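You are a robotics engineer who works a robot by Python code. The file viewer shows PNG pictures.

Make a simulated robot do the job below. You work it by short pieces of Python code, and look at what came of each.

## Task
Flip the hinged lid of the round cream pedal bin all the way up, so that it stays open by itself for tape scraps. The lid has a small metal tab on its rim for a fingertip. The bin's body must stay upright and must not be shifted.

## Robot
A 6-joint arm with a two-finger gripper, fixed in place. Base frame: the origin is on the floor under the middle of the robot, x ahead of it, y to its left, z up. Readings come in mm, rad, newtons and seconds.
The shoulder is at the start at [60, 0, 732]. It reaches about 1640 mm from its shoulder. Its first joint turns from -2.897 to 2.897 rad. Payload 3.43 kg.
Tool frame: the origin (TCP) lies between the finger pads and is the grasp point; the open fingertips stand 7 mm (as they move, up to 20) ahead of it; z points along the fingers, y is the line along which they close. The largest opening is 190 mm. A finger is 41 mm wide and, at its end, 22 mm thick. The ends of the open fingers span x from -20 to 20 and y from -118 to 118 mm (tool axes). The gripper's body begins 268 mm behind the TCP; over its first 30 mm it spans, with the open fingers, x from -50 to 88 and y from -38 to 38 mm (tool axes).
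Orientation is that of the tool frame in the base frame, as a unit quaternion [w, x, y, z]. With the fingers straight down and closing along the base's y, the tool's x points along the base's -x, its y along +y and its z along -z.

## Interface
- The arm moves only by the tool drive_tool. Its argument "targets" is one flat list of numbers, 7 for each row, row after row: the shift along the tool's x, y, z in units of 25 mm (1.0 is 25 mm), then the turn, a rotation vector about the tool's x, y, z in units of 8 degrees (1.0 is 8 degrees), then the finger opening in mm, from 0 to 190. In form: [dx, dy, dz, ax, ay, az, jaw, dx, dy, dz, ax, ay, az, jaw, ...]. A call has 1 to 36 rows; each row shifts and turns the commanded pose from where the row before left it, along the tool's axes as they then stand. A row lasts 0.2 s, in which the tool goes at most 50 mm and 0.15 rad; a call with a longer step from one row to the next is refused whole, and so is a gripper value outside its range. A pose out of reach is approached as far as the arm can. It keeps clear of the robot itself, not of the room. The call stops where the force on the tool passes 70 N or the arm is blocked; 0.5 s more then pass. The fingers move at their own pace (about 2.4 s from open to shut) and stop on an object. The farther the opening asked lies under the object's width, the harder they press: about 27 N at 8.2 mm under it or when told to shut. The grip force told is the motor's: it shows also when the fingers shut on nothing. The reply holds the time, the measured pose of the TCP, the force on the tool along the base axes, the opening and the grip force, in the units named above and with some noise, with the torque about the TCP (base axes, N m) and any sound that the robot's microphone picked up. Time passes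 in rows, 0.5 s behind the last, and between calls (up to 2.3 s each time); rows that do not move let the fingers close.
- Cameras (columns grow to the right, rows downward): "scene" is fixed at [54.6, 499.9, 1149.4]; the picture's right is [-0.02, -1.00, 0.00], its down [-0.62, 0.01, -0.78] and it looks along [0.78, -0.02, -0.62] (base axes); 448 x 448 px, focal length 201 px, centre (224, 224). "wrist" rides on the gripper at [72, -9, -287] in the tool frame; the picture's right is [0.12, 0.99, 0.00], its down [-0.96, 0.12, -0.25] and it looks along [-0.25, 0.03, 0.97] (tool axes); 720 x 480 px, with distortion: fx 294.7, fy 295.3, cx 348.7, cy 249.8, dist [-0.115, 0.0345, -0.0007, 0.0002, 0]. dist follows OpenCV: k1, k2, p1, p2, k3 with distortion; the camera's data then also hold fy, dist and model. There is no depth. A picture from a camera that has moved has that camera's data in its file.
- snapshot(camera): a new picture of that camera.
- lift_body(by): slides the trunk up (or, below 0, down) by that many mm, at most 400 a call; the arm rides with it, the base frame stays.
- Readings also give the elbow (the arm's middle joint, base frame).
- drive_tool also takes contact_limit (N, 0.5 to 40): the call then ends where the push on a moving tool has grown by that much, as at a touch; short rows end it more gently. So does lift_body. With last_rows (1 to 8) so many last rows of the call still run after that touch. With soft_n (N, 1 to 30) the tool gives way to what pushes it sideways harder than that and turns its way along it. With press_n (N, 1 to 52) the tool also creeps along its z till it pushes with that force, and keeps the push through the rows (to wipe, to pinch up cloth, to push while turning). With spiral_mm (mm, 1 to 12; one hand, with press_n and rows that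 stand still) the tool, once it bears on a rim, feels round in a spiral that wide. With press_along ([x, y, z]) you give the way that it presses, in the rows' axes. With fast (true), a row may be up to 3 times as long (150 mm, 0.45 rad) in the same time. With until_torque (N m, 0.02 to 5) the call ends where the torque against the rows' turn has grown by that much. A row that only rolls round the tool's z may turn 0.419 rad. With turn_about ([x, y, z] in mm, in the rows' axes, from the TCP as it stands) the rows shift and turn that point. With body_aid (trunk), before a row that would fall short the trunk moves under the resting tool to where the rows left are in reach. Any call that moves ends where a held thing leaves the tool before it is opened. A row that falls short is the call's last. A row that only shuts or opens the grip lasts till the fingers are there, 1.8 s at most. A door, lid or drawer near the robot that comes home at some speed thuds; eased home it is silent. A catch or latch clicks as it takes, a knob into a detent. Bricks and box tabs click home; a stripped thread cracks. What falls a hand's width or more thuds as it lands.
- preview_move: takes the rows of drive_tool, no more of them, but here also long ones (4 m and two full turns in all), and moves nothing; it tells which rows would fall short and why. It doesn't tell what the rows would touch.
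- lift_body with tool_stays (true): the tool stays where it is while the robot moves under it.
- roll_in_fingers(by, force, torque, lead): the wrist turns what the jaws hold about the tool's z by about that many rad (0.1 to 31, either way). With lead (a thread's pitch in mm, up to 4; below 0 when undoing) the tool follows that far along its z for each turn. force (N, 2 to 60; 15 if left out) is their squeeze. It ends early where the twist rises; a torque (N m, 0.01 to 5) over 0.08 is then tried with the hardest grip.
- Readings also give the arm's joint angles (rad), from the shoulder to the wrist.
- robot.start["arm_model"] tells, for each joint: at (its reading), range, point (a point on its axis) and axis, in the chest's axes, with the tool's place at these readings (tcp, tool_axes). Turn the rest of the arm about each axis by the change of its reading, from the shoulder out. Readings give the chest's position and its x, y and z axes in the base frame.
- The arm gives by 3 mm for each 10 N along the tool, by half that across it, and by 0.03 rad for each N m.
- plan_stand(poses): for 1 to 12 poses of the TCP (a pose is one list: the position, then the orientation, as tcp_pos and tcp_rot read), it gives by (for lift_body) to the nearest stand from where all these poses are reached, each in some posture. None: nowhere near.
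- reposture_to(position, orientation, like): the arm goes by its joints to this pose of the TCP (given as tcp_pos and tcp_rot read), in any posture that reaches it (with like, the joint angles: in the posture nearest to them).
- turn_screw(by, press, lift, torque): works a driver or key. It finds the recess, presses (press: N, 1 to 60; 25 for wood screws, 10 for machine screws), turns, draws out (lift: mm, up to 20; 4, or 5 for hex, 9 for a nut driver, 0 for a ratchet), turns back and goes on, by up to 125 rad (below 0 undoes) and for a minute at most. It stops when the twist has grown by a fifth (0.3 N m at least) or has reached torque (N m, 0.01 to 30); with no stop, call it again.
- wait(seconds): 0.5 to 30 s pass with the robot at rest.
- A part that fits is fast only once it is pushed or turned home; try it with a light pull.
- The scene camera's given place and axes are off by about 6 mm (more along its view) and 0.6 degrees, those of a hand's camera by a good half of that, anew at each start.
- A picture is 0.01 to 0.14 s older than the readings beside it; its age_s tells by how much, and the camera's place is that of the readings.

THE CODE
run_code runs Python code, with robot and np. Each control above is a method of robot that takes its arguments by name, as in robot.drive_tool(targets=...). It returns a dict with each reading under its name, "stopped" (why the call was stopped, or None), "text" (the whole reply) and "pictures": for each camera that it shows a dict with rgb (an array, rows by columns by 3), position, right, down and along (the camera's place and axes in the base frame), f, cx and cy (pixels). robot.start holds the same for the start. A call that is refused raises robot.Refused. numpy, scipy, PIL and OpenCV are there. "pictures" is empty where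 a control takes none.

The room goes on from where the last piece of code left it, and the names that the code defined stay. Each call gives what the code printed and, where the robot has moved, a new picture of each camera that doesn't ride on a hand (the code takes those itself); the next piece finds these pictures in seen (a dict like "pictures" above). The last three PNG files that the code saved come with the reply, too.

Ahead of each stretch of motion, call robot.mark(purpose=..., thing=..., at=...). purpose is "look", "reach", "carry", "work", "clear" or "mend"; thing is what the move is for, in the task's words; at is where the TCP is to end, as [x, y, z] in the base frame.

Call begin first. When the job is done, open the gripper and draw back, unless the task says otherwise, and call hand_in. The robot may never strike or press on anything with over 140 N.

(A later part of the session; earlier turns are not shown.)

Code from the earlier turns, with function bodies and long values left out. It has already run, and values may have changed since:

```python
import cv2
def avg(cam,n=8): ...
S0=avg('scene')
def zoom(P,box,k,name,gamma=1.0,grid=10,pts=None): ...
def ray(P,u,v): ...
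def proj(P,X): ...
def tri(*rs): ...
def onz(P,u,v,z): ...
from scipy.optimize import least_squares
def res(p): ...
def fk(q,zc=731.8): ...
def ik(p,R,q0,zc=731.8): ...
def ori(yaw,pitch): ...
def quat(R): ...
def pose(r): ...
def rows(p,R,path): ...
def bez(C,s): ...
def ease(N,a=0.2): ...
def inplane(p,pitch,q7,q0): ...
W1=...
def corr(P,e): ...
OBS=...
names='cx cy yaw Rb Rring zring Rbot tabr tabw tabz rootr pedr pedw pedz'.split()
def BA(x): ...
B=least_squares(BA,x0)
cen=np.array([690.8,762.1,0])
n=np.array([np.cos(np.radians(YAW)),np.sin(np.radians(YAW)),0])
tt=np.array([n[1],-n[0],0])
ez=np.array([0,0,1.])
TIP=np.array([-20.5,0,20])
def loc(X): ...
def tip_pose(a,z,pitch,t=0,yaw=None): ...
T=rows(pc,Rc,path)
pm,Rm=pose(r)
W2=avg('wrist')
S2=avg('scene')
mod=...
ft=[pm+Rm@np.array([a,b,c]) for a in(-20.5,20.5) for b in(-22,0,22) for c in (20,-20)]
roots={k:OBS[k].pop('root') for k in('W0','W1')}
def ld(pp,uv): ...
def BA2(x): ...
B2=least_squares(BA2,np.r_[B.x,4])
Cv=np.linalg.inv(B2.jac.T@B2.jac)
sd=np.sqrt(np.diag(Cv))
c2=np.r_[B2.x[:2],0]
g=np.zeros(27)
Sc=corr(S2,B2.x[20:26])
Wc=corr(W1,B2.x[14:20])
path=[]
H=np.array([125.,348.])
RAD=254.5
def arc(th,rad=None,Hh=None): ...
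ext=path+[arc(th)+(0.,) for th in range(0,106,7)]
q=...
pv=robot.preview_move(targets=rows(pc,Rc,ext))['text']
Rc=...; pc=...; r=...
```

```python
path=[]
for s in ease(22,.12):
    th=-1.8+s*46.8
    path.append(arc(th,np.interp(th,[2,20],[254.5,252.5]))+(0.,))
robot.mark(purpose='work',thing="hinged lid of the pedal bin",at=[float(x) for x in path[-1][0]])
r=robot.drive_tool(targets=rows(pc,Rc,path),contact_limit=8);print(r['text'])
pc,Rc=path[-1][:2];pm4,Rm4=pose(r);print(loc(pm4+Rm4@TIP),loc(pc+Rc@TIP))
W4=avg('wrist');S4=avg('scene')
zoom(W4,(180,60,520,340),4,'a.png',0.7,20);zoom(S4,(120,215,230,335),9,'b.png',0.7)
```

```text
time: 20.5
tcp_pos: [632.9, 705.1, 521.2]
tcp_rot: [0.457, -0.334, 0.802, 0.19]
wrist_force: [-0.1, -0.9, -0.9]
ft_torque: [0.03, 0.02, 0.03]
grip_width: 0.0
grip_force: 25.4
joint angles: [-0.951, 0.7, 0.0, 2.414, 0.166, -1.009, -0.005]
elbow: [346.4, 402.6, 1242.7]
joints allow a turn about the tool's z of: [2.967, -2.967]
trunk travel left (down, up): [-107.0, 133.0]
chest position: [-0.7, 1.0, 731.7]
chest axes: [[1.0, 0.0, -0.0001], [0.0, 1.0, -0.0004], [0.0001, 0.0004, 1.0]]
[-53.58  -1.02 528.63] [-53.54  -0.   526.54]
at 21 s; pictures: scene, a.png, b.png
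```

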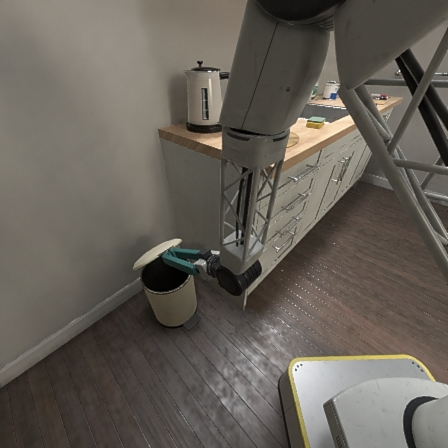

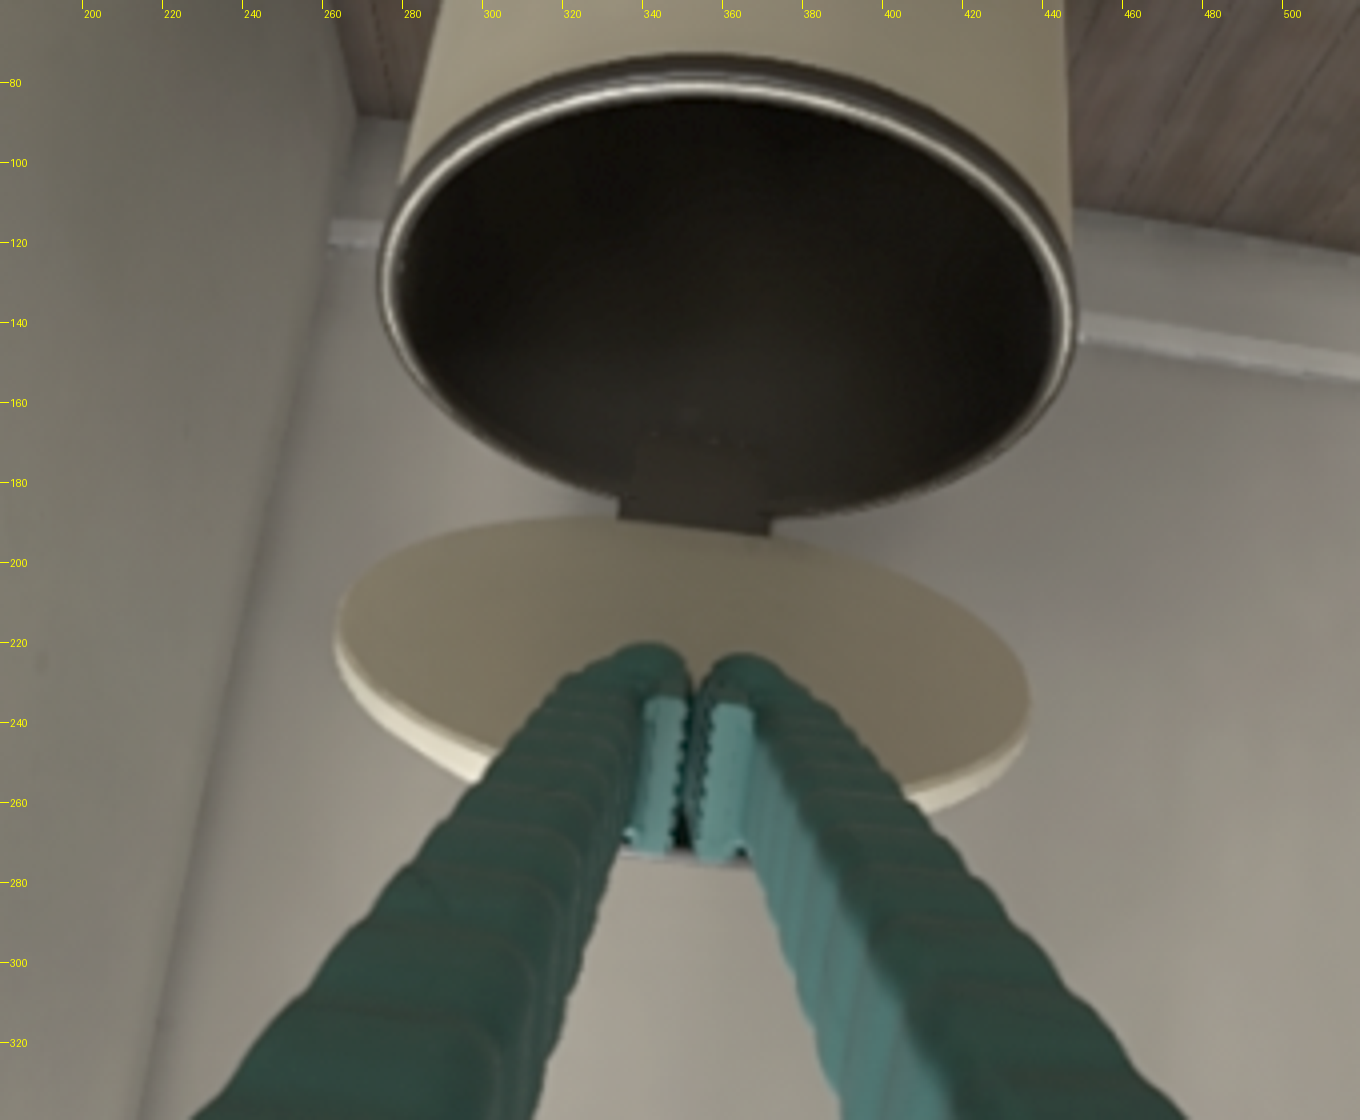

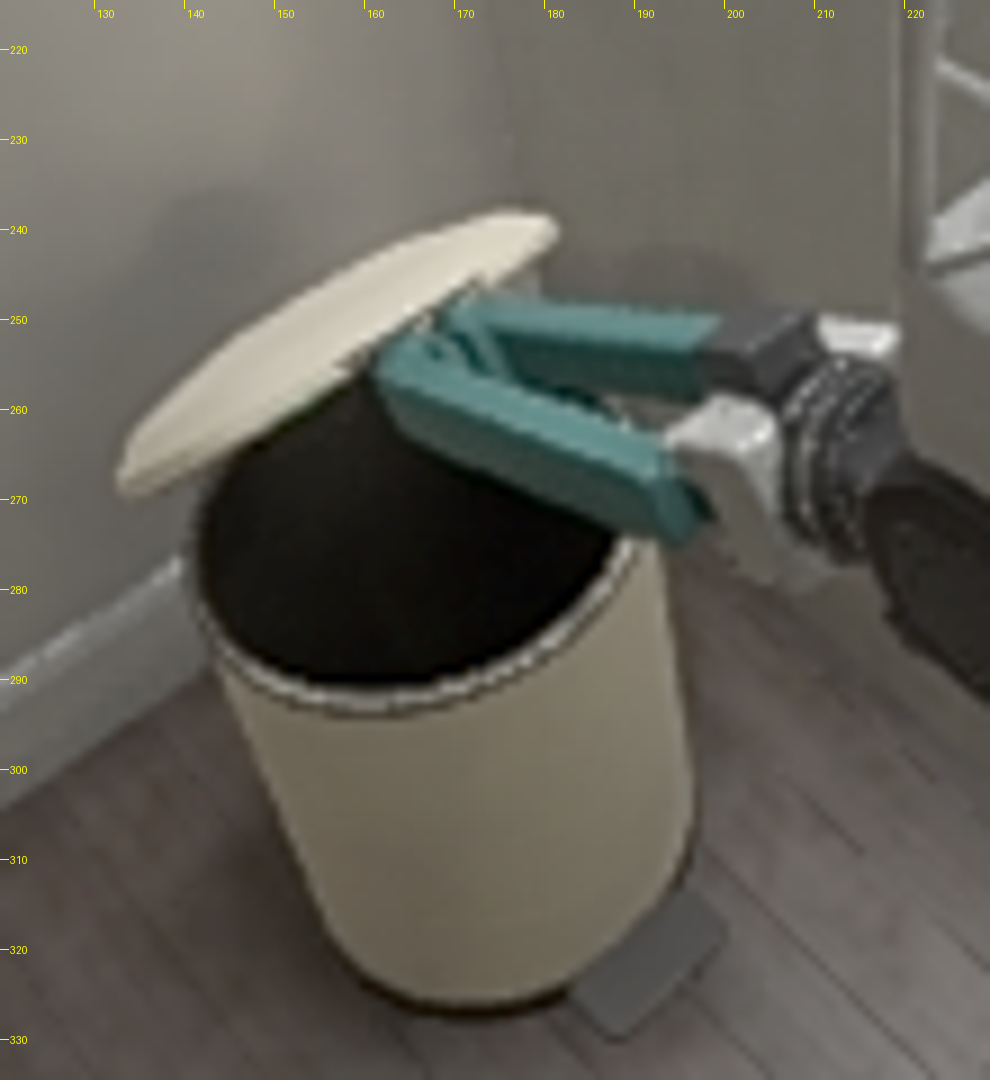

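```python
def fitlid(P,pts,x0,R=None):
    Pc=corr(P,B2.x[14:20])
    def f(x):
        c=cen+n*x[0]+tt*x[1]+ez*x[2];th=np.radians(x[3]);m=n*np.sin(th)+ez*np.cos(th);e=-n*np.cos(th)+ez*np.sin(th)
        a=np.linspace(0,2*np.pi,721);pp=proj(Pc,c+x[4]*(np.outer(np.cos(a),e)+np.outer(np.sin(a),tt)));out=[]
        for uv in pts:
            i=min(719,np.argmin(np.linalg.norm(pp-uv,axis=1)));out.append(ld(pp[i:i+2],uv))
        return out+[(x[4]-R)/.5]
    s=least_squares(f,x0);return s.x,s.fun
x,f=fitlid(W4,[(263.6,218),(268,206),(280,197),(300,190.5),(325,188.3),(380,194),(400,200),(420,210),(433,222),(436.7,234),(432,244),(420,252),(407,257),(302,246),(285,238.5),(270,228.5)],[35,0,440,45,125],125)
print(x,f)
th=np.radians(x[3]);M=np.array([[np.cos(th),np.sin(th)],[-np.sin(th),np.cos(th)]])
print('hinge',np.linalg.solve(np.eye(2)-M,np.array([x[0],x[2]])-M@[-2.8,348]))
Wc=corr(W4,B2.x[14:20])
rim=[(276,130),(283,108),(300,93),(325,84),(355,81.7),(390,86),(420,100),(440,120),(446,142)]
pts=np.array([loc(onz(Wc,u,v,348))[:2] for u,v in rim]);print(least_squares(lambda p:np.linalg.norm(pts-p[:2],axis=1)-p[2],[0,0,120]).x)
print(loc(onz(Wc,334,189,355)),loc(onz(Wc,372,193.5,355)))
print(loc(tri(ray(Wc,348,274.3),ray(corr(S4,B2.x[20:26]),165.6,250.7))[0]))
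zoom(W4,(315,245,385,295),14,'a.png',0.5)
```

```text
[ 39.78  -0.79 432.6   44.96 125.  ] [-1.01  0.63  0.52  0.1   0.3  -0.32 -0.57 -0.43  0.02  0.5   0.25 -0.1
 -0.97  1.    0.63 -0.58 -0.  ]
hinge [120.71 338.86]
[ -4.81  -0.38 118.35]
[114.62  33.8  355.  ] [114.76 -34.86 355.  ]
[-64.97  -3.44 540.33]
at 21 s; pictures: a.png
```

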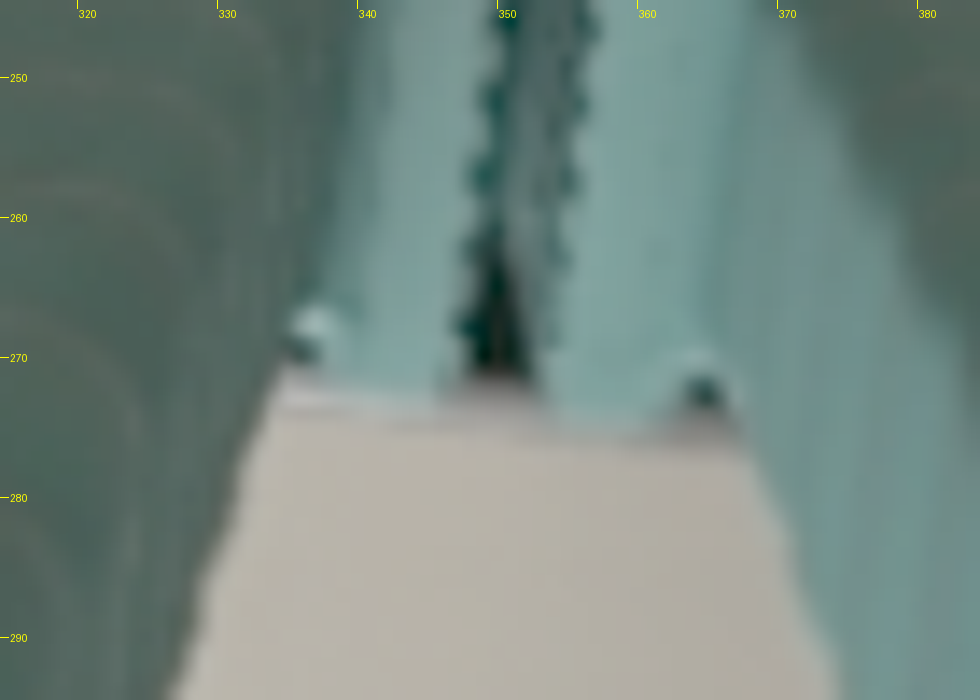

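```python
H=np.array([121.,347.]);l=loc(pc+Rc@TIP);d=np.array([H[0]-l[0],l[2]-H[1]]);r0=np.linalg.norm(d);t0=np.degrees(np.arctan2(d[1],d[0]));print(r0,t0)
path=[arc(t0+s*(91-t0),r0+s*(249.5-r0))+(0.,) for s in ease(22,.12)]
robot.mark(purpose='work',thing="hinged lid of the pedal bin",at=[float(x) for x in path[-1][0]])
r=robot.drive_tool(targets=rows(pc,Rc,path),contact_limit=4);print(r['text'])
pc,Rc=path[-1][:2];pm5,Rm5=pose(r);print(loc(pm5+Rm5@TIP),loc(pc+Rc@TIP))
W5=avg('wrist');S5=avg('scene')
zoom(W5,(180,20,520,320),4,'a.png',0.7,20);zoom(S5,(105,185,230,335),7,'b.png',0.7)
```

```text
250.40364060153436 45.809005419703134
time: 29.2
tcp_pos: [758.8, 831.4, 589.4]
tcp_rot: [0.44, -0.337, 0.812, 0.183]
wrist_force: [-0.9, -0.1, 0.3]
ft_torque: [0.0, -0.02, 0.01]
grip_width: 0.0
grip_force: 25.5
joint angles: [-0.911, 0.667, 0.0, 2.026, 0.199, -0.55, -0.103]
elbow: [351.5, 376.1, 1259.4]
joints allow a turn about the tool's z of: [3.142, -2.793]
trunk travel left (down, up): [-107.0, 133.0]
chest position: [-0.8, 1.0, 731.8]
chest axes: [[1.0, 0.0, 0.0], [0.0, 1.0, -0.0003], [0.0, 0.0003, 1.0]]
[125.04  -0.31 595.66] [125.35  -0.   596.46]
at 29 s; pictures: scene, a.png, b.png
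```

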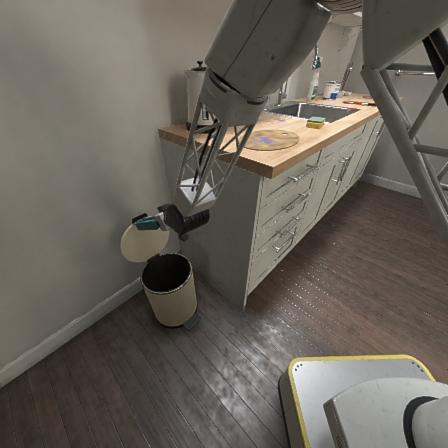

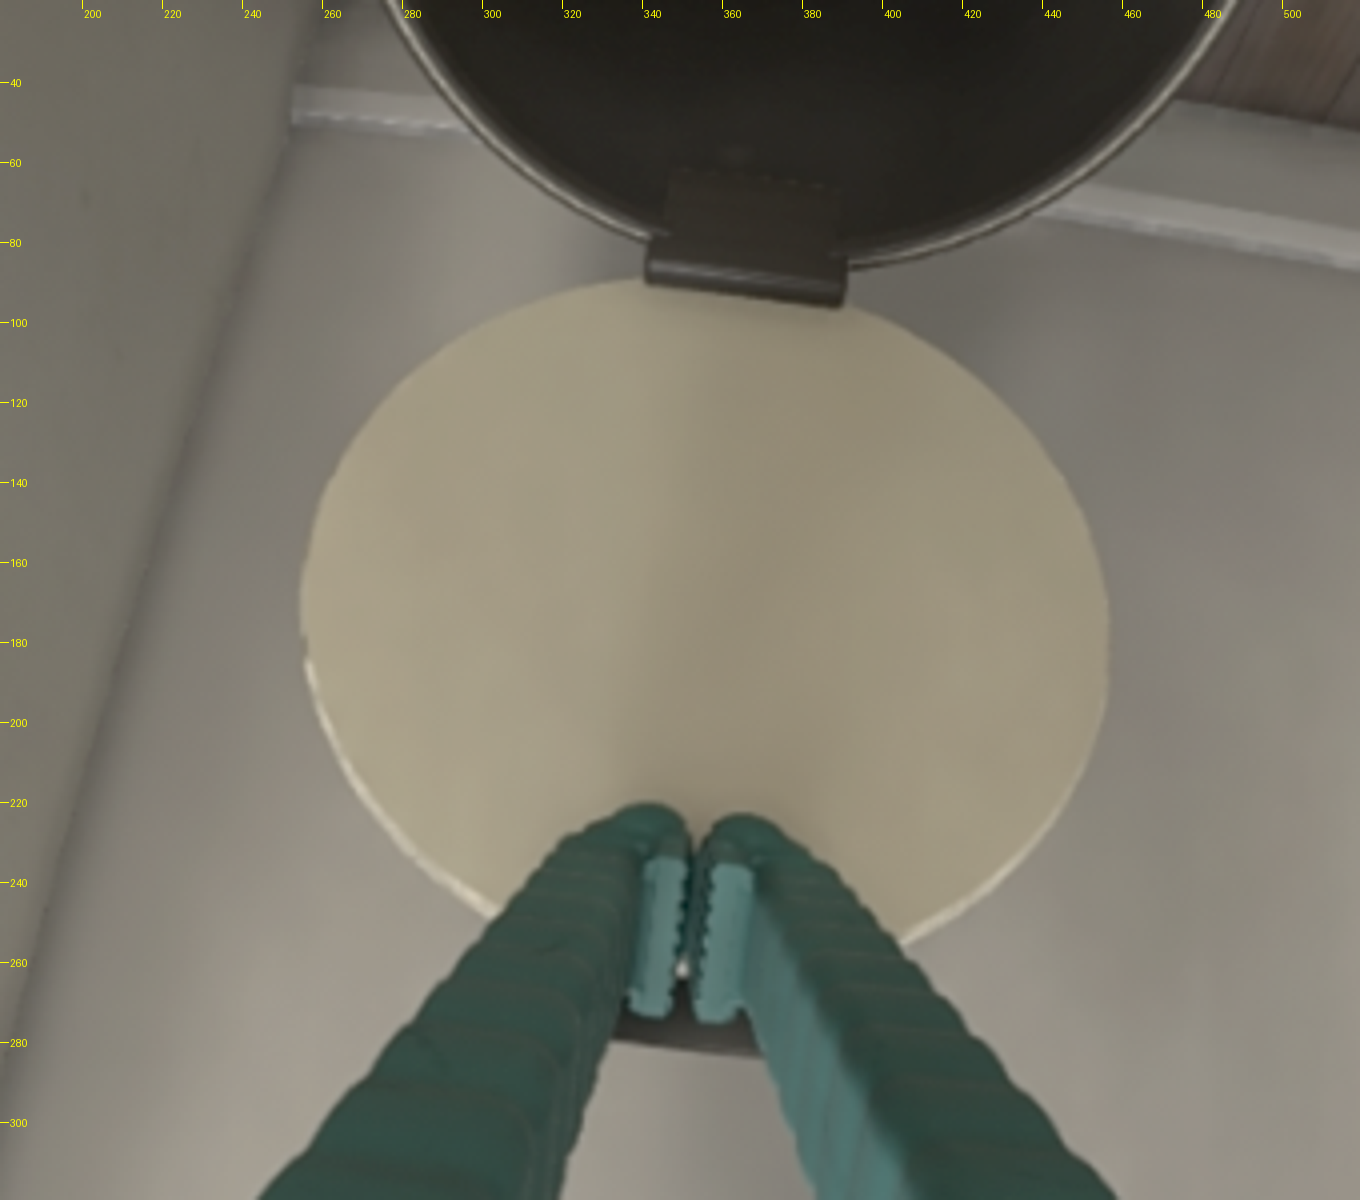

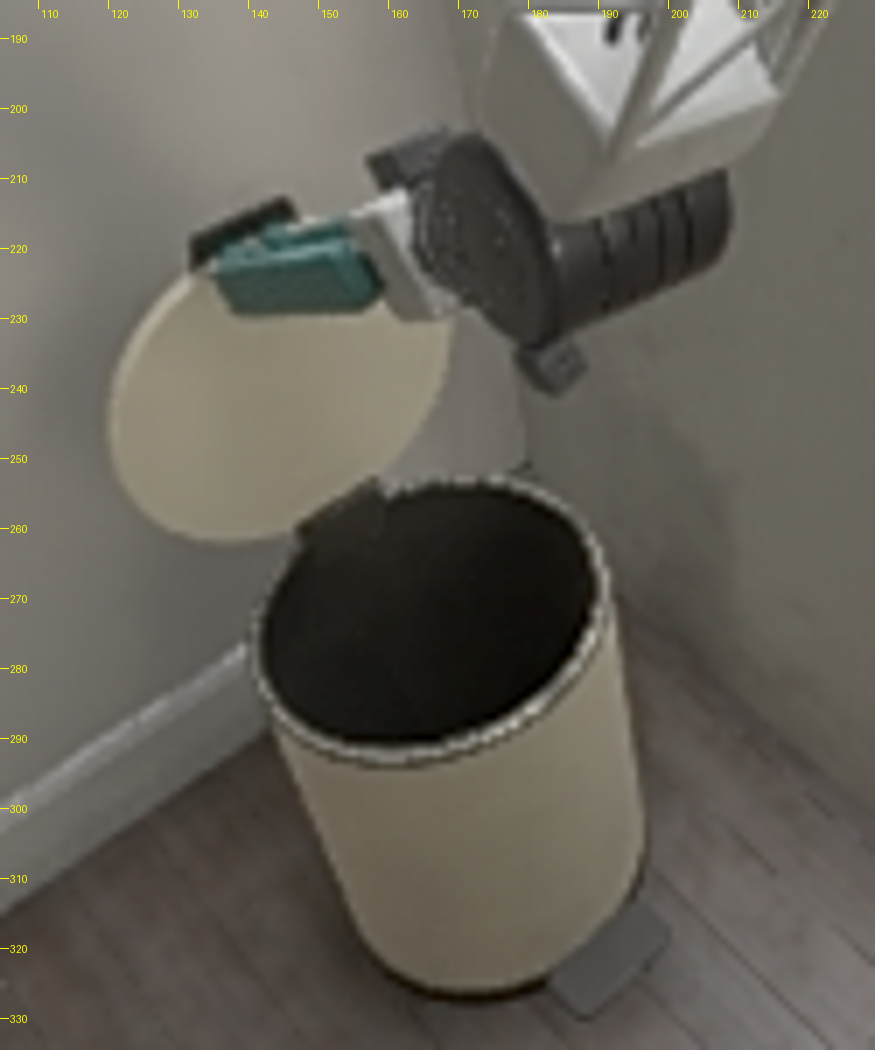

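```python
x5,f=fitlid(W5,[(320,92),(300,101),(280,116),(262,139),(254.7,168),(258,190),(400,100.5),(420,112),(440,131),(452,152),(456.6,180),(452,206),(440,227),(420,245),(283,233)],[122,0,470,90,125],125);print(x5,f)
Wc=corr(W2,B2.x[14:20])
for uv in [(263,146),(283,149),(432,167),(550,185),(670,203)]: print(loc(onz(Wc,*uv,0)))
print(loc(tri(ray(corr(W5,B2.x[14:20]),348,281.3),ray(corr(S5,B2.x[20:26]),138.5,215.7))[0]))
print(loc(tri(ray(corr(W5,B2.x[14:20]),365.5,90),ray(corr(S5,B2.x[20:26]),152.7,257.3))[0]))
```

```text
[125.93   0.25 470.72  90.05 125.  ] [-0.96  0.02  0.62 -0.27 -0.25  0.73  0.82  0.35 -0.35 -0.61  0.12  0.04
  0.07  0.19 -0.52 -0.  ]
[258.73 246.7    0.  ]
[264.22 193.38   0.  ]
[ 261.21 -212.06    0.  ]
[ 260.45 -563.64    0.  ]
[ 256.7  -960.03    0.  ]
[125.67  -1.89 617.42]
[120.4    0.24 350.25]
at 29 s; pictures: none, as the robot has not moved
```

```python
path=[arc(91+s*8.5,249.5)+(0.,) for s in ease(16,.12)]
robot.mark(purpose='work',thing="hinged lid of the pedal bin",at=[float(x) for x in path[-1][0]])
r=robot.drive_tool(targets=rows(pc,Rc,path),contact_limit=1.8);print(r['text'])
pc,Rc=path[-1][:2];pm6,Rm6=pose(r);print(loc(pm6+Rm6@TIP),loc(pc+Rc@TIP))
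W6=avg('wrist');S6=avg('scene')
zoom(W6,(180,20,520,320),4,'a.png',0.7,20);zoom(S6,(105,185,230,335),7,'b.png',0.7)
```

```text
time: 31.4
tcp_pos: [769.3, 842.7, 588.4]
tcp_rot: [0.441, -0.338, 0.811, 0.183]
wrist_force: [-0.8, -0.4, -0.1]
ft_torque: [-0.02, 0.02, 0.03]
grip_width: 0.0
grip_force: 25.3
joint angles: [-0.909, 0.681, 0.0, 1.995, 0.201, -0.534, -0.108]
elbow: [356.9, 380.1, 1250.7]
joints allow a turn about the tool's z of: [3.142, -2.793]
trunk travel left (down, up): [-107.0, 133.0]
chest position: [-0.8, 1.0, 731.8]
chest axes: [[1.0, 0.0, -0.0001], [0.0, 1.0, -0.0004], [0.0001, 0.0004, 1.0]]
stopped in row 9: the force on the tool changed by as much as was asked; the commanded pose now lies on the row's line, as far along as the tool got
[140.44  -0.86 594.72] [162.18  -0.   593.08]
at 31 s; pictures: scene, a.png, b.png
```

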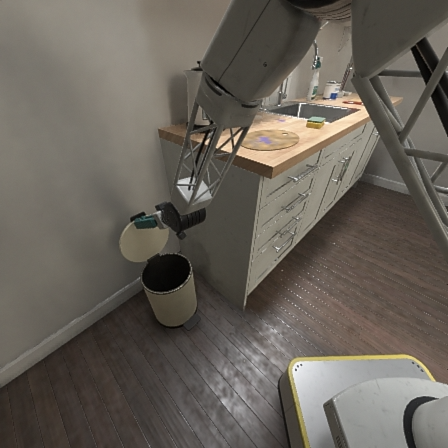

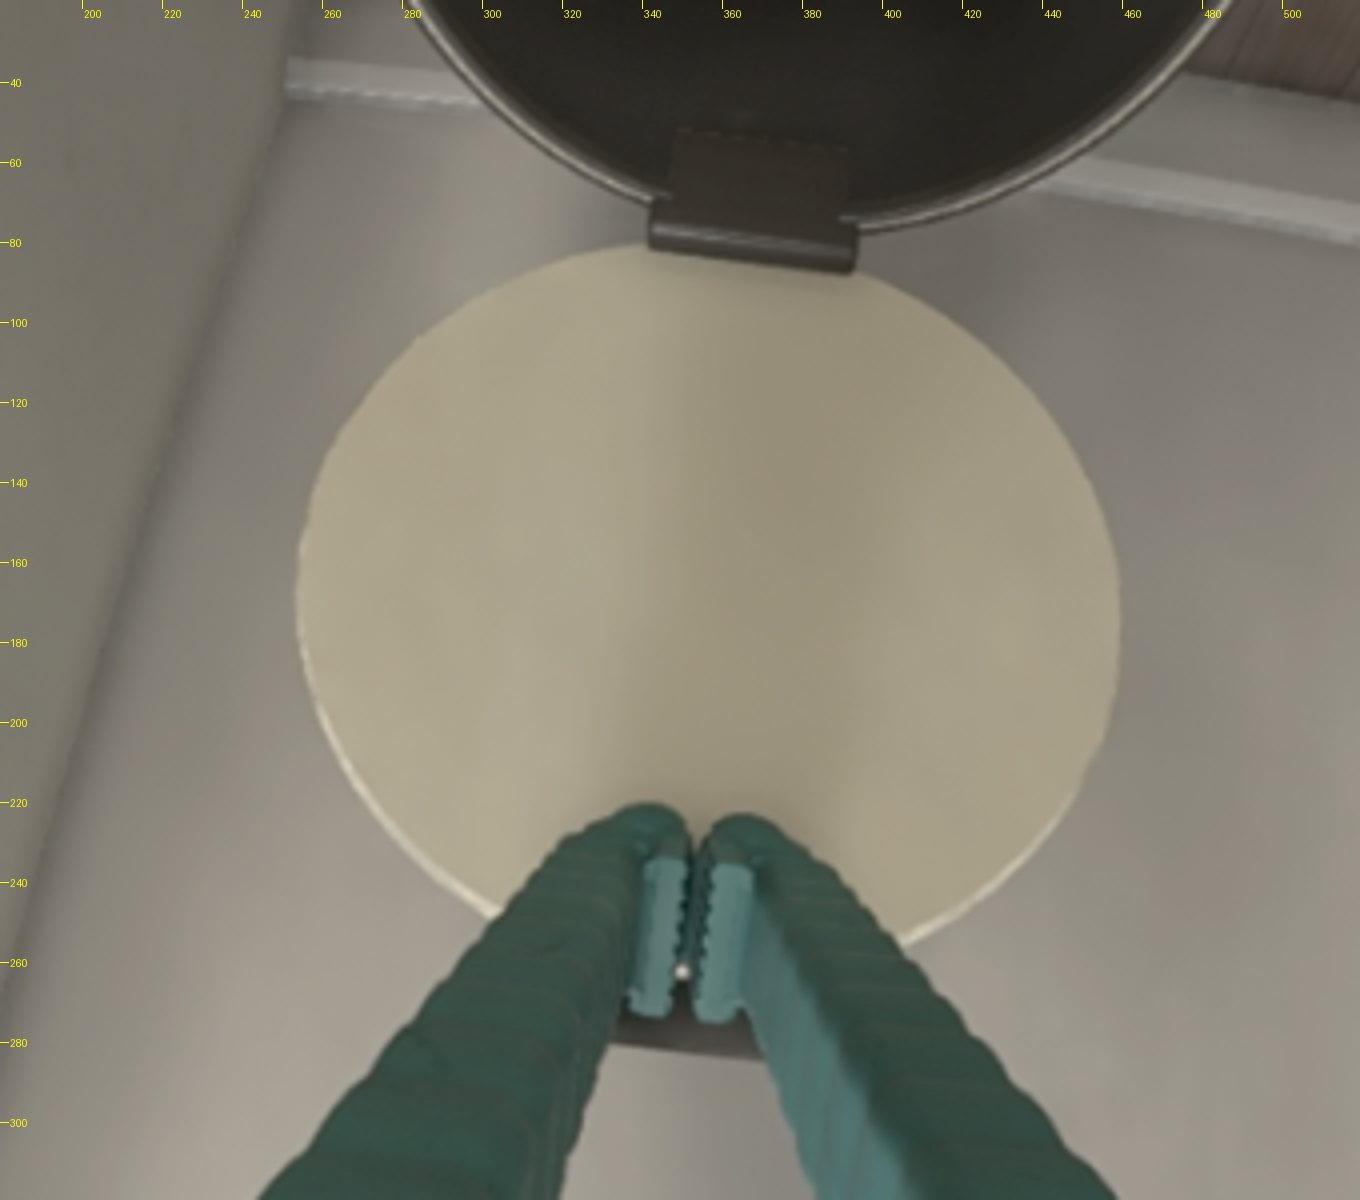

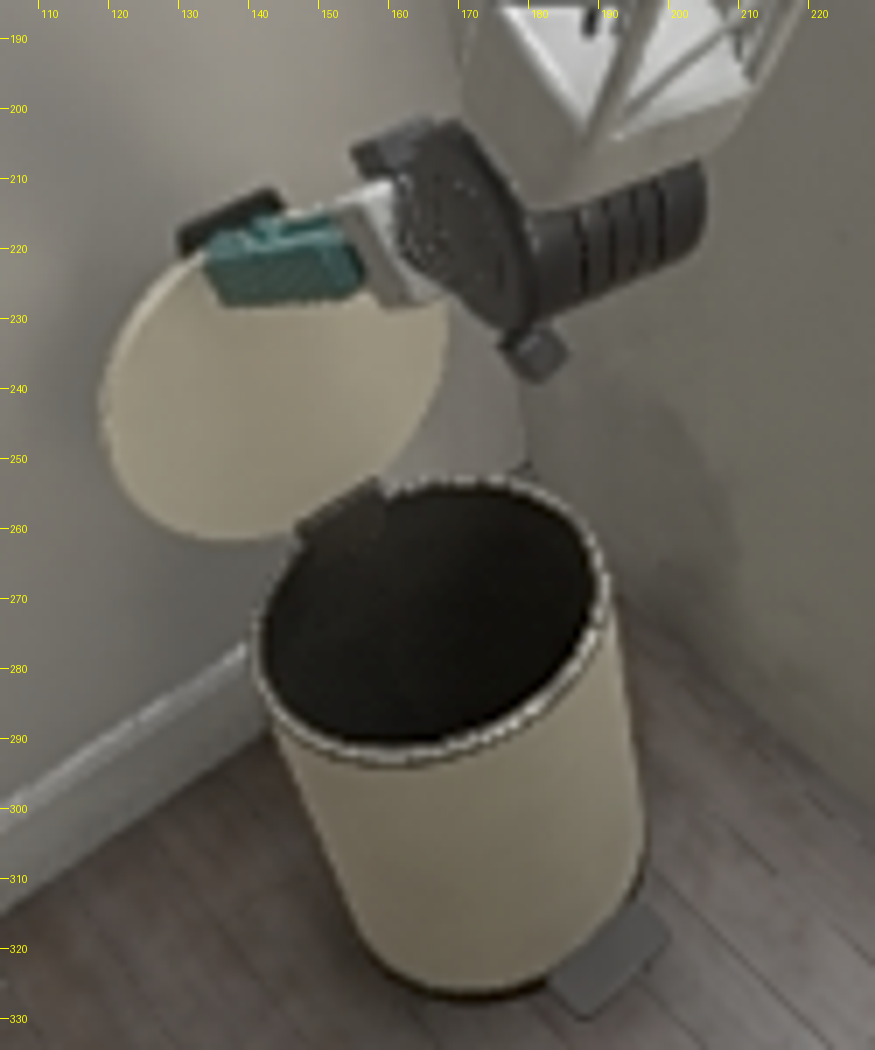

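```python
rw=robot.wait(seconds=1.0);print(rw['text'])
W6b=avg('wrist');S6b=avg('scene')
def shift(A,Bm,box):
    g=lambda P:cv2.cvtColor(P['rgb'],cv2.COLOR_RGB2GRAY)[box[1]:box[3],box[0]:box[2]].astype(np.float32)
    return cv2.findTransformECC(g(A),g(Bm),np.eye(2,3,dtype=np.float32),cv2.MOTION_TRANSLATION,(3,200,1e-7),None,1)[1][:,2]
print('rim',shift(S5,S6b,(138,265,196,298)),'foot',shift(S0,S6b,(148,305,205,335)),'tab',shift(S6,S6b,(115,208,135,262)))
x6,f=fitlid(W6,[(320,84),(300,93),(280,108.5),(262,132),(253.3,168),(256,190),(400,90.5),(420,101),(440,119.5),(453,143),(459.3,175),(454,208),(440,229),(420,246),(283,235)],[122,0,470,90,125],125);print(x6,f)
```

```text
time: 32.5
tcp_pos: [769.3, 842.7, 588.9]
tcp_rot: [0.44, -0.338, 0.811, 0.184]
wrist_force: [-0.3, 0.1, -0.8]
mean force: [-0.58, -0.25, -0.18]
ft_torque: [0.03, 0.0, -0.03]
grip_width: 0.0
grip_force: 25.3
joint angles: [-0.908, 0.679, 0.0, 1.993, 0.201, -0.531, -0.108]
elbow: [356.9, 380.1, 1250.7]
trunk travel left (down, up): [-107.0, 133.0]
chest position: [-0.7, 1.0, 731.8]
chest axes: [[1.0, 0.0, -0.0001], [0.0, 1.0, -0.0004], [0.0001, 0.0004, 1.0]]
rim [-0.02  0.01] foot [0.01 0.05] tab [0.02 0.  ]
[133.05   1.16 473.02  94.17 125.  ] [-0.35  0.18  0.77  0.11 -0.05 -0.18  0.6  -0.43 -0.83  0.04  0.39 -0.77
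  0.25  0.93 -0.67 -0.  ]
at 32 s; pictures: scene
```

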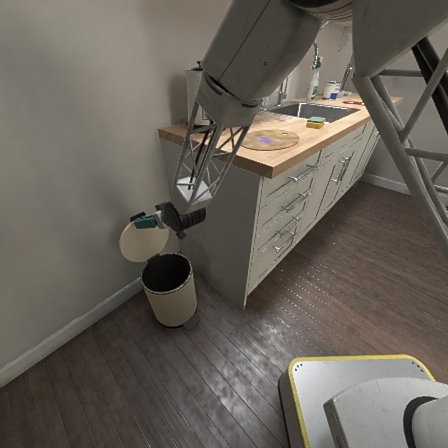

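```python
l=loc(pm6+Rm6@TIP);t6=np.degrees(np.arctan2(l[2]-H[1],H[0]-l[0]));print(t6)
pc,Rc=arc(t6,249.5)
path=[arc(t6+s*2.7,249.5)+(0.,) for s in np.linspace(0,1,10)[1:]]
robot.mark(purpose='work',thing="hinged lid of the pedal bin",at=[float(x) for x in path[-1][0]])
r=robot.drive_tool(targets=rows(pc,Rc,path),contact_limit=2.5);print(r['text'])
pc,Rc=path[-1][:2];pm7,Rm7=pose(r);print(loc(pm7+Rm7@TIP),loc(pc+Rc@TIP))
W7=avg('wrist');S7=avg('scene')
print('rim',shift(S5,S7,(138,265,196,298)),'foot',shift(S0,S7,(148,305,205,335)),'lid',shift(S6,S7,(115,208,135,262)))
zoom(W7,(180,20,520,320),4,'a.png',0.7,20);zoom(S7,(105,185,230,335),7,'b.png',0.7)
```

```text
94.48731851000201
time: 33.4
tcp_pos: [769.3, 842.8, 588.6]
tcp_rot: [0.441, -0.338, 0.811, 0.183]
wrist_force: [-0.5, 0.2, 0.7]
ft_torque: [0.01, 0.01, 0.0]
grip_width: 0.0
grip_force: 25.3
joint angles: [-0.909, 0.679, 0.0, 1.993, 0.201, -0.532, -0.108]
elbow: [356.9, 380.1, 1250.7]
joints allow a turn about the tool's z of: [3.142, -2.793]
trunk travel left (down, up): [-107.0, 133.0]
chest position: [-0.8, 1.0, 731.8]
chest axes: [[1.0, 0.0, 0.0], [0.0, 1.0, -0.0003], [0.0, 0.0003, 1.0]]
stopped in row 2: the force on the tool changed by as much as was asked; the commanded pose now lies on the row's line, as far along as the tool got
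[140.51  -0.93 594.92] [152.22  -0.   594.54]
rim [-0.01  0.02] foot [0.02 0.03] lid [ 0.01 -0.  ]
at 33 s; pictures: scene, a.png, b.png
```

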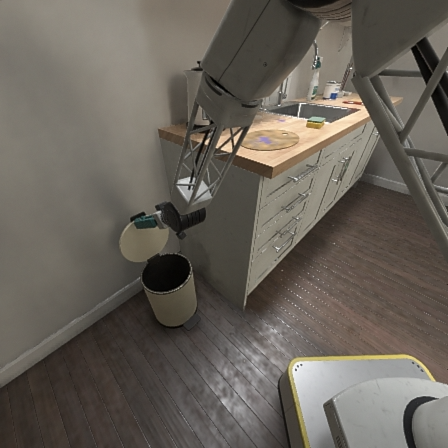

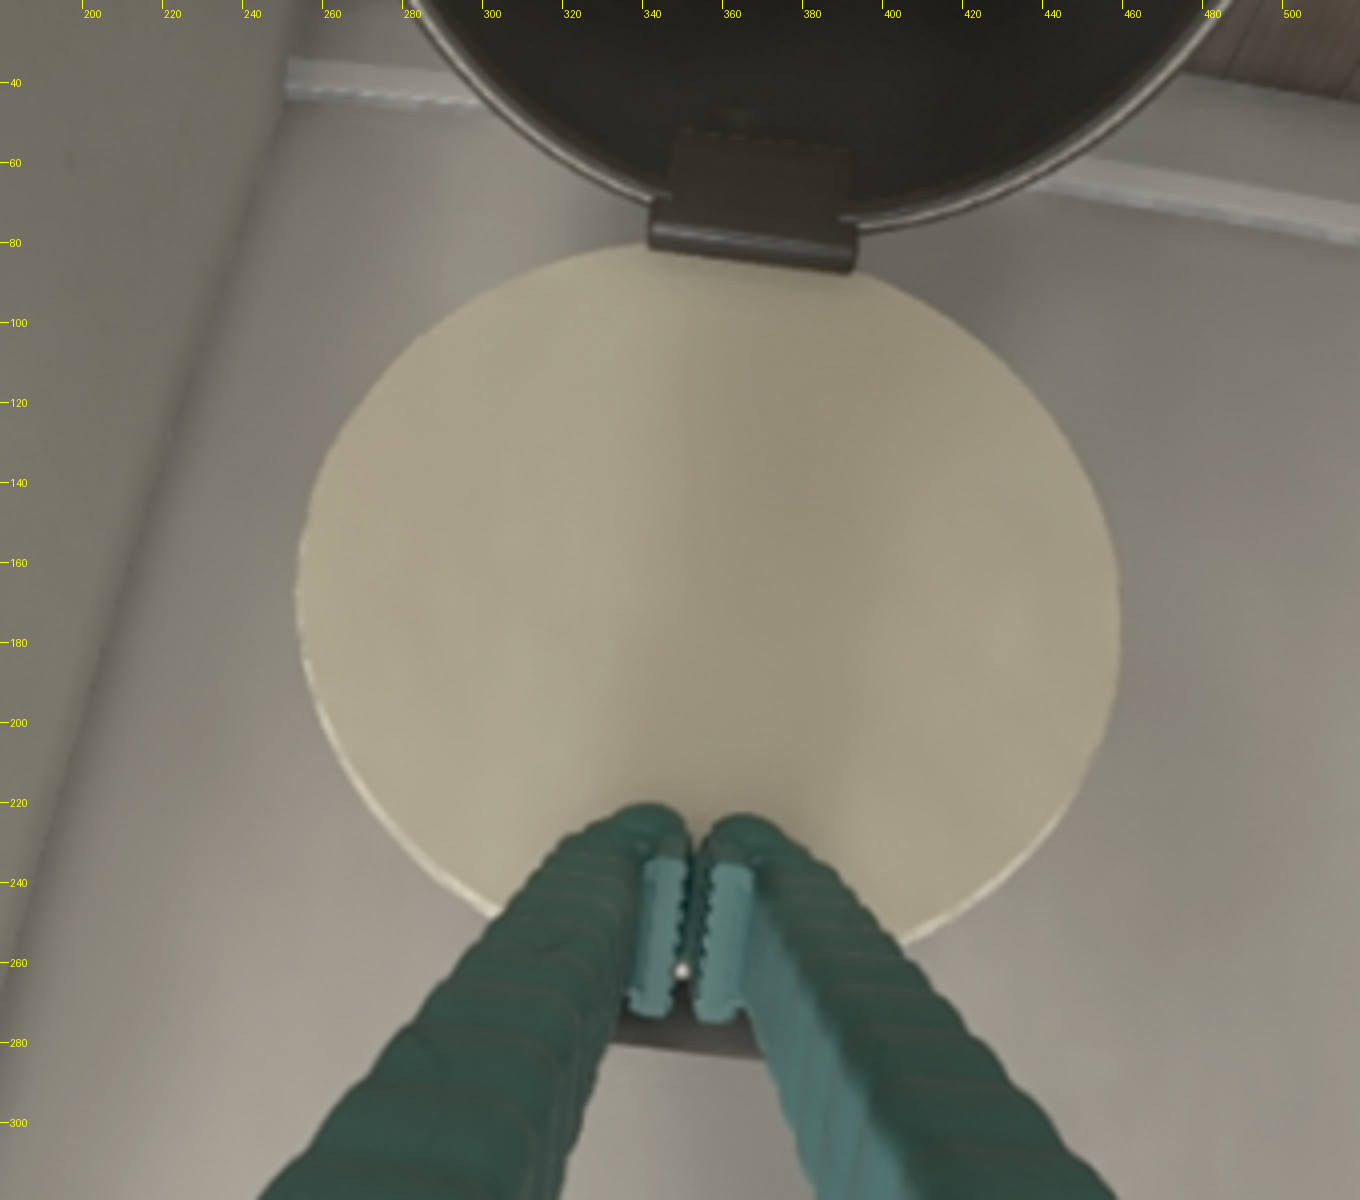

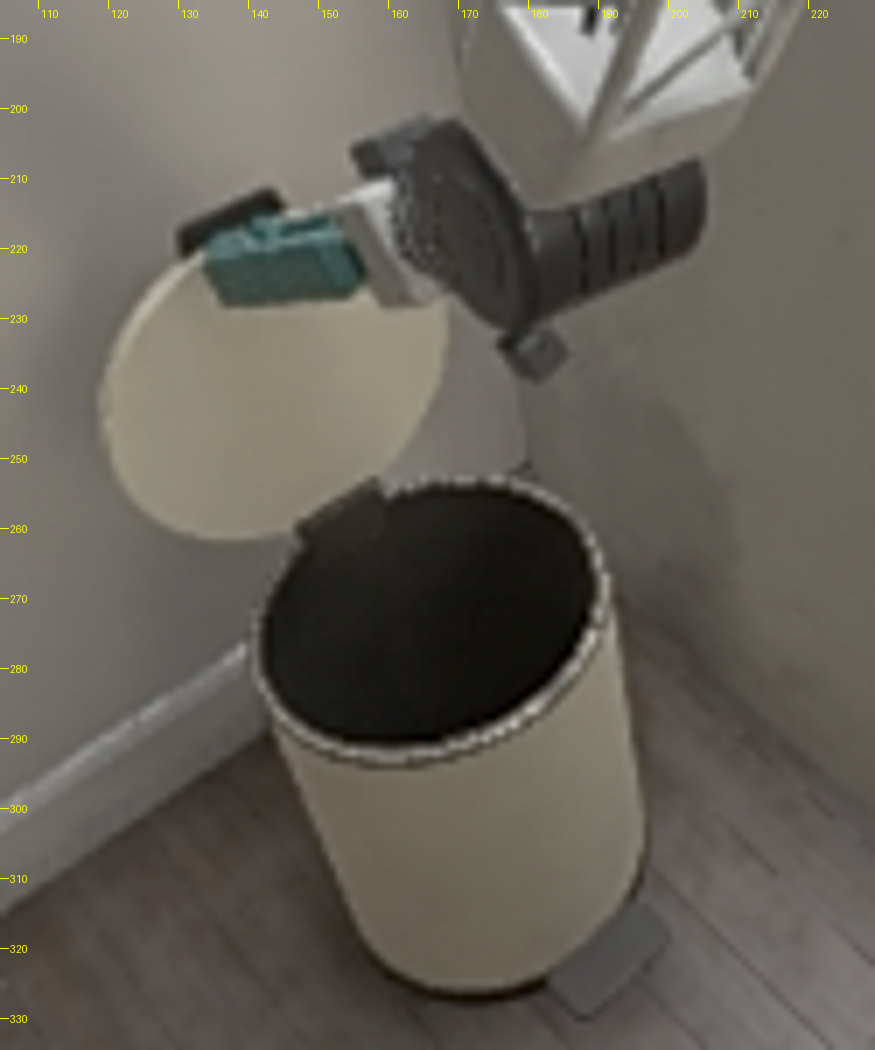

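```python
pc,Rc=arc(t6,249.5)
dirb=(-n+0.25*ez);dirb/=np.linalg.norm(dirb)
path=[(pc-n*40*s,Rc,0.) for s in ease(6,.35)]
robot.mark(purpose='clear',thing="hinged lid of the pedal bin",at=[float(x) for x in path[-1][0]])
r=robot.drive_tool(targets=rows(pc,Rc,path));print(r['text'])
pc,Rc=path[-1][:2]
W8=avg('wrist');S8=avg('scene')
print('rim',shift(S5,S8,(138,265,196,298)),'foot',shift(S0,S8,(148,305,205,335)),'lid',shift(S7,S8,(115,208,132,262)))
zoom(W8,(180,20,520,320),3,'a.png',0.7,20);zoom(S8,(105,185,230,335),7,'b.png',0.7)
```

```text
time: 34.8
tcp_pos: [741.4, 814.1, 590.9]
tcp_rot: [0.439, -0.339, 0.812, 0.18]
wrist_force: [-0.8, 0.2, -0.2]
ft_torque: [-0.03, 0.01, 0.02]
grip_width: 0.0
grip_force: 25.3
joint angles: [-0.916, 0.646, 0.0, 2.075, 0.202, -0.576, -0.106]
elbow: [342.4, 368.4, 1268.8]
joints allow a turn about the tool's z of: [2.967, -2.793]
trunk travel left (down, up): [-107.0, 133.0]
chest position: [-0.7, 1.0, 731.8]
chest axes: [[1.0, 0.0, -0.0001], [0.0, 1.0, -0.0003], [0.0001, 0.0003, 1.0]]
rim [-0.03  0.01] foot [0.01 0.04] lid [ 0.03 -0.06]
at 35 s; pictures: scene, a.png, b.png
```

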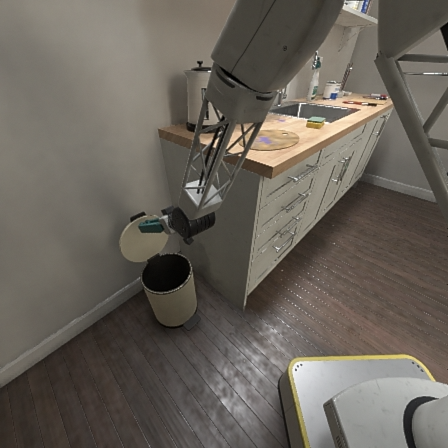

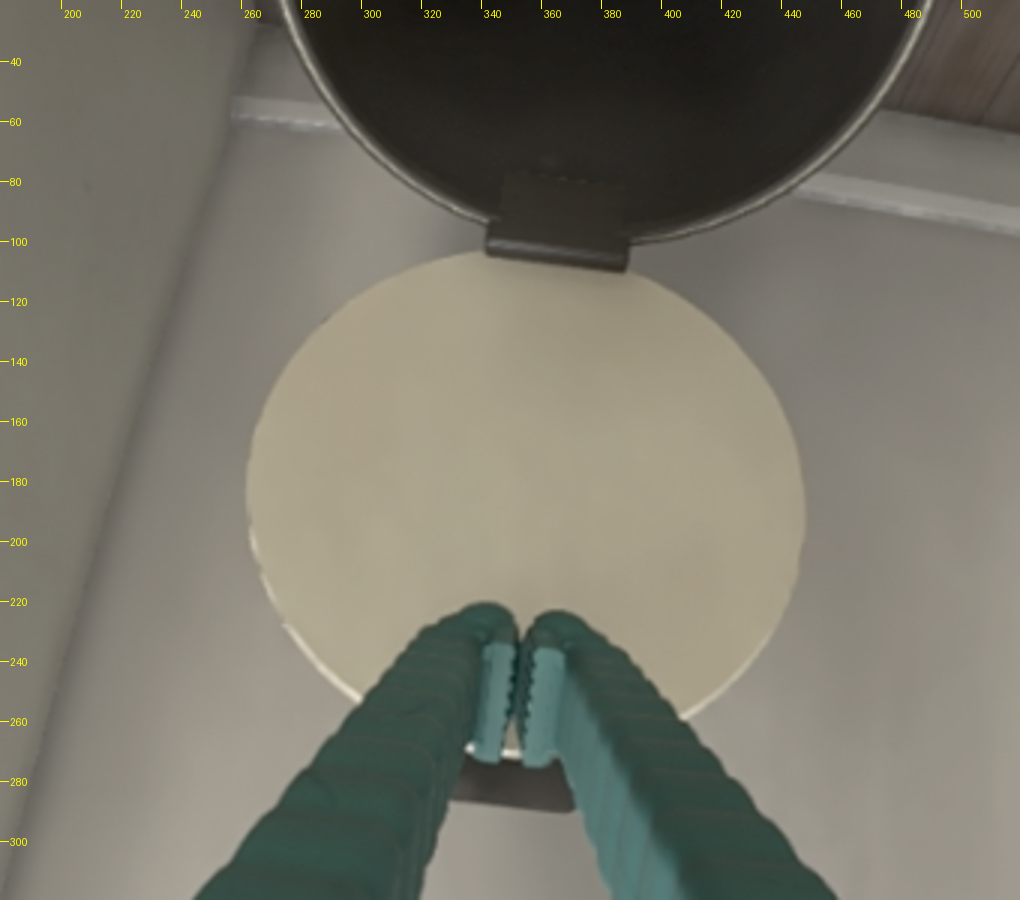

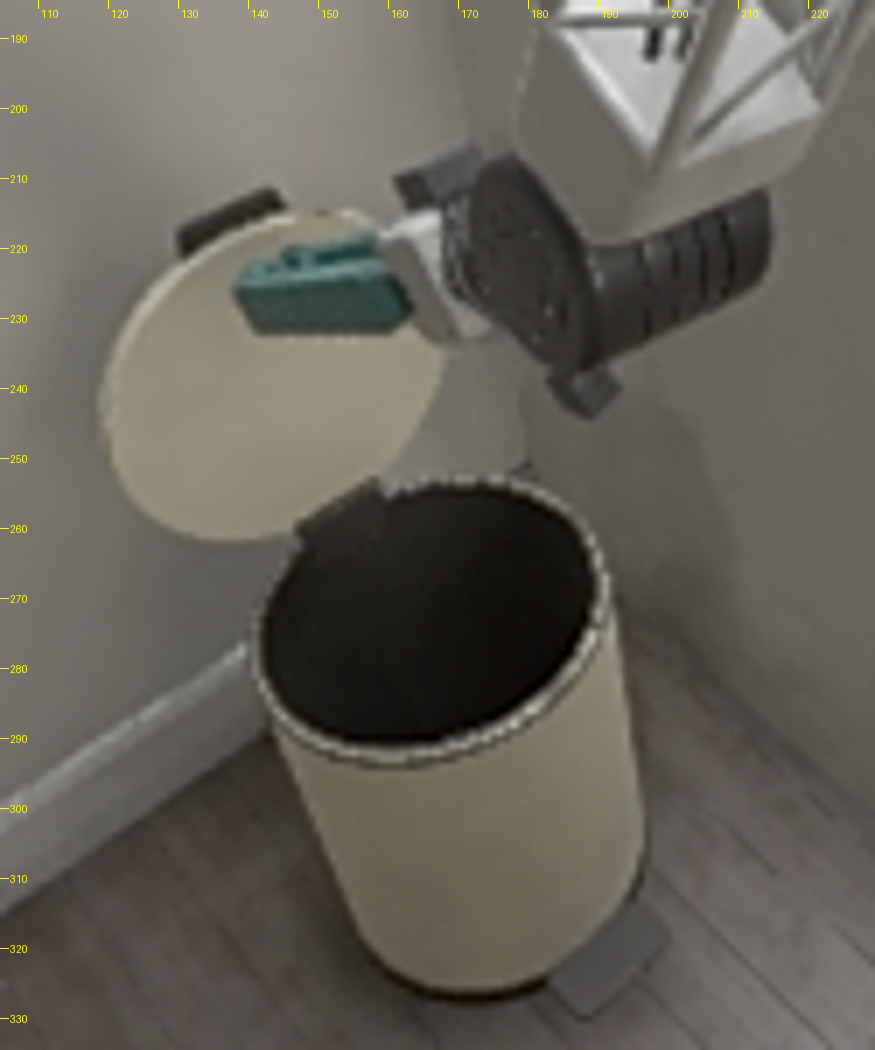

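```python
path=[(pc+(-n*200+ez*70)*s,Rc,float(min(190,19*(i+1)))) for i,s in enumerate(ease(12,.3))]
q=r['joint angles']
for p,R,j in path[::3]+path[-1:]:
    q,_=ik(p,R,q);print(q,loc(fk(q)[2][5]).round())
T=rows(pc,Rc,path);pv=robot.preview_move(targets=T)['text'];print(pv)
if 'every row' in pv:
    robot.mark(purpose='clear',thing="hinged lid of the pedal bin",at=[float(x) for x in path[-1][0]])
    r=robot.drive_tool(targets=T);print(r['text'])
    pc,Rc=path[-1][:2]
    W9=avg('wrist');S9=avg('scene')
    print('rim',shift(S5,S9,(138,265,196,298)),'foot',shift(S0,S9,(148,305,205,335)),'lid',shift(S8,S9,(115,208,132,262)))
    zoom(W9,(180,0,520,300),3,'a.png',0.7,20);zoom(S9,(105,185,230,335),7,'b.png',0.7)
```

```text
[-0.91  0.64  0.    2.08  0.19 -0.57 -0.09] [-277.   -0.  820.]
[-0.92  0.59  0.    2.18  0.19 -0.61 -0.09] [-326.   -0.  837.]
[-0.94  0.5   0.    2.31  0.2  -0.66 -0.08] [-397.   -0.  862.]
[-0.96  0.42  0.    2.41  0.22 -0.69 -0.08] [-460.   -0.  884.]
[-0.96  0.4   0.    2.44  0.22 -0.69 -0.08] [-474.   -0.  889.]
every row is in reach
time: 37.7
tcp_pos: [601.9, 671.4, 660.3]
tcp_rot: [0.44, -0.34, 0.811, 0.183]
wrist_force: [0.3, -0.4, 0.1]
ft_torque: [-0.01, 0.01, 0.03]
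grip_width: 189.8
grip_force: 0.1
joint angles: [-0.96, 0.405, 0.0, 2.44, 0.218, -0.702, -0.079]
elbow: [245.0, 265.2, 1363.0]
joints allow a turn about the tool's z of: [2.967, -2.793]
trunk travel left (down, up): [-107.0, 133.0]
chest position: [-0.8, 0.9, 731.8]
chest axes: [[1.0, 0.0, -0.0001], [0.0, 1.0, -0.0002], [0.0001, 0.0002, 1.0]]
rim [ 0.06 -0.03] foot [ 0.   -0.04] lid [0.07 0.06]
at 38 s; pictures: scene, a.png, b.png
```

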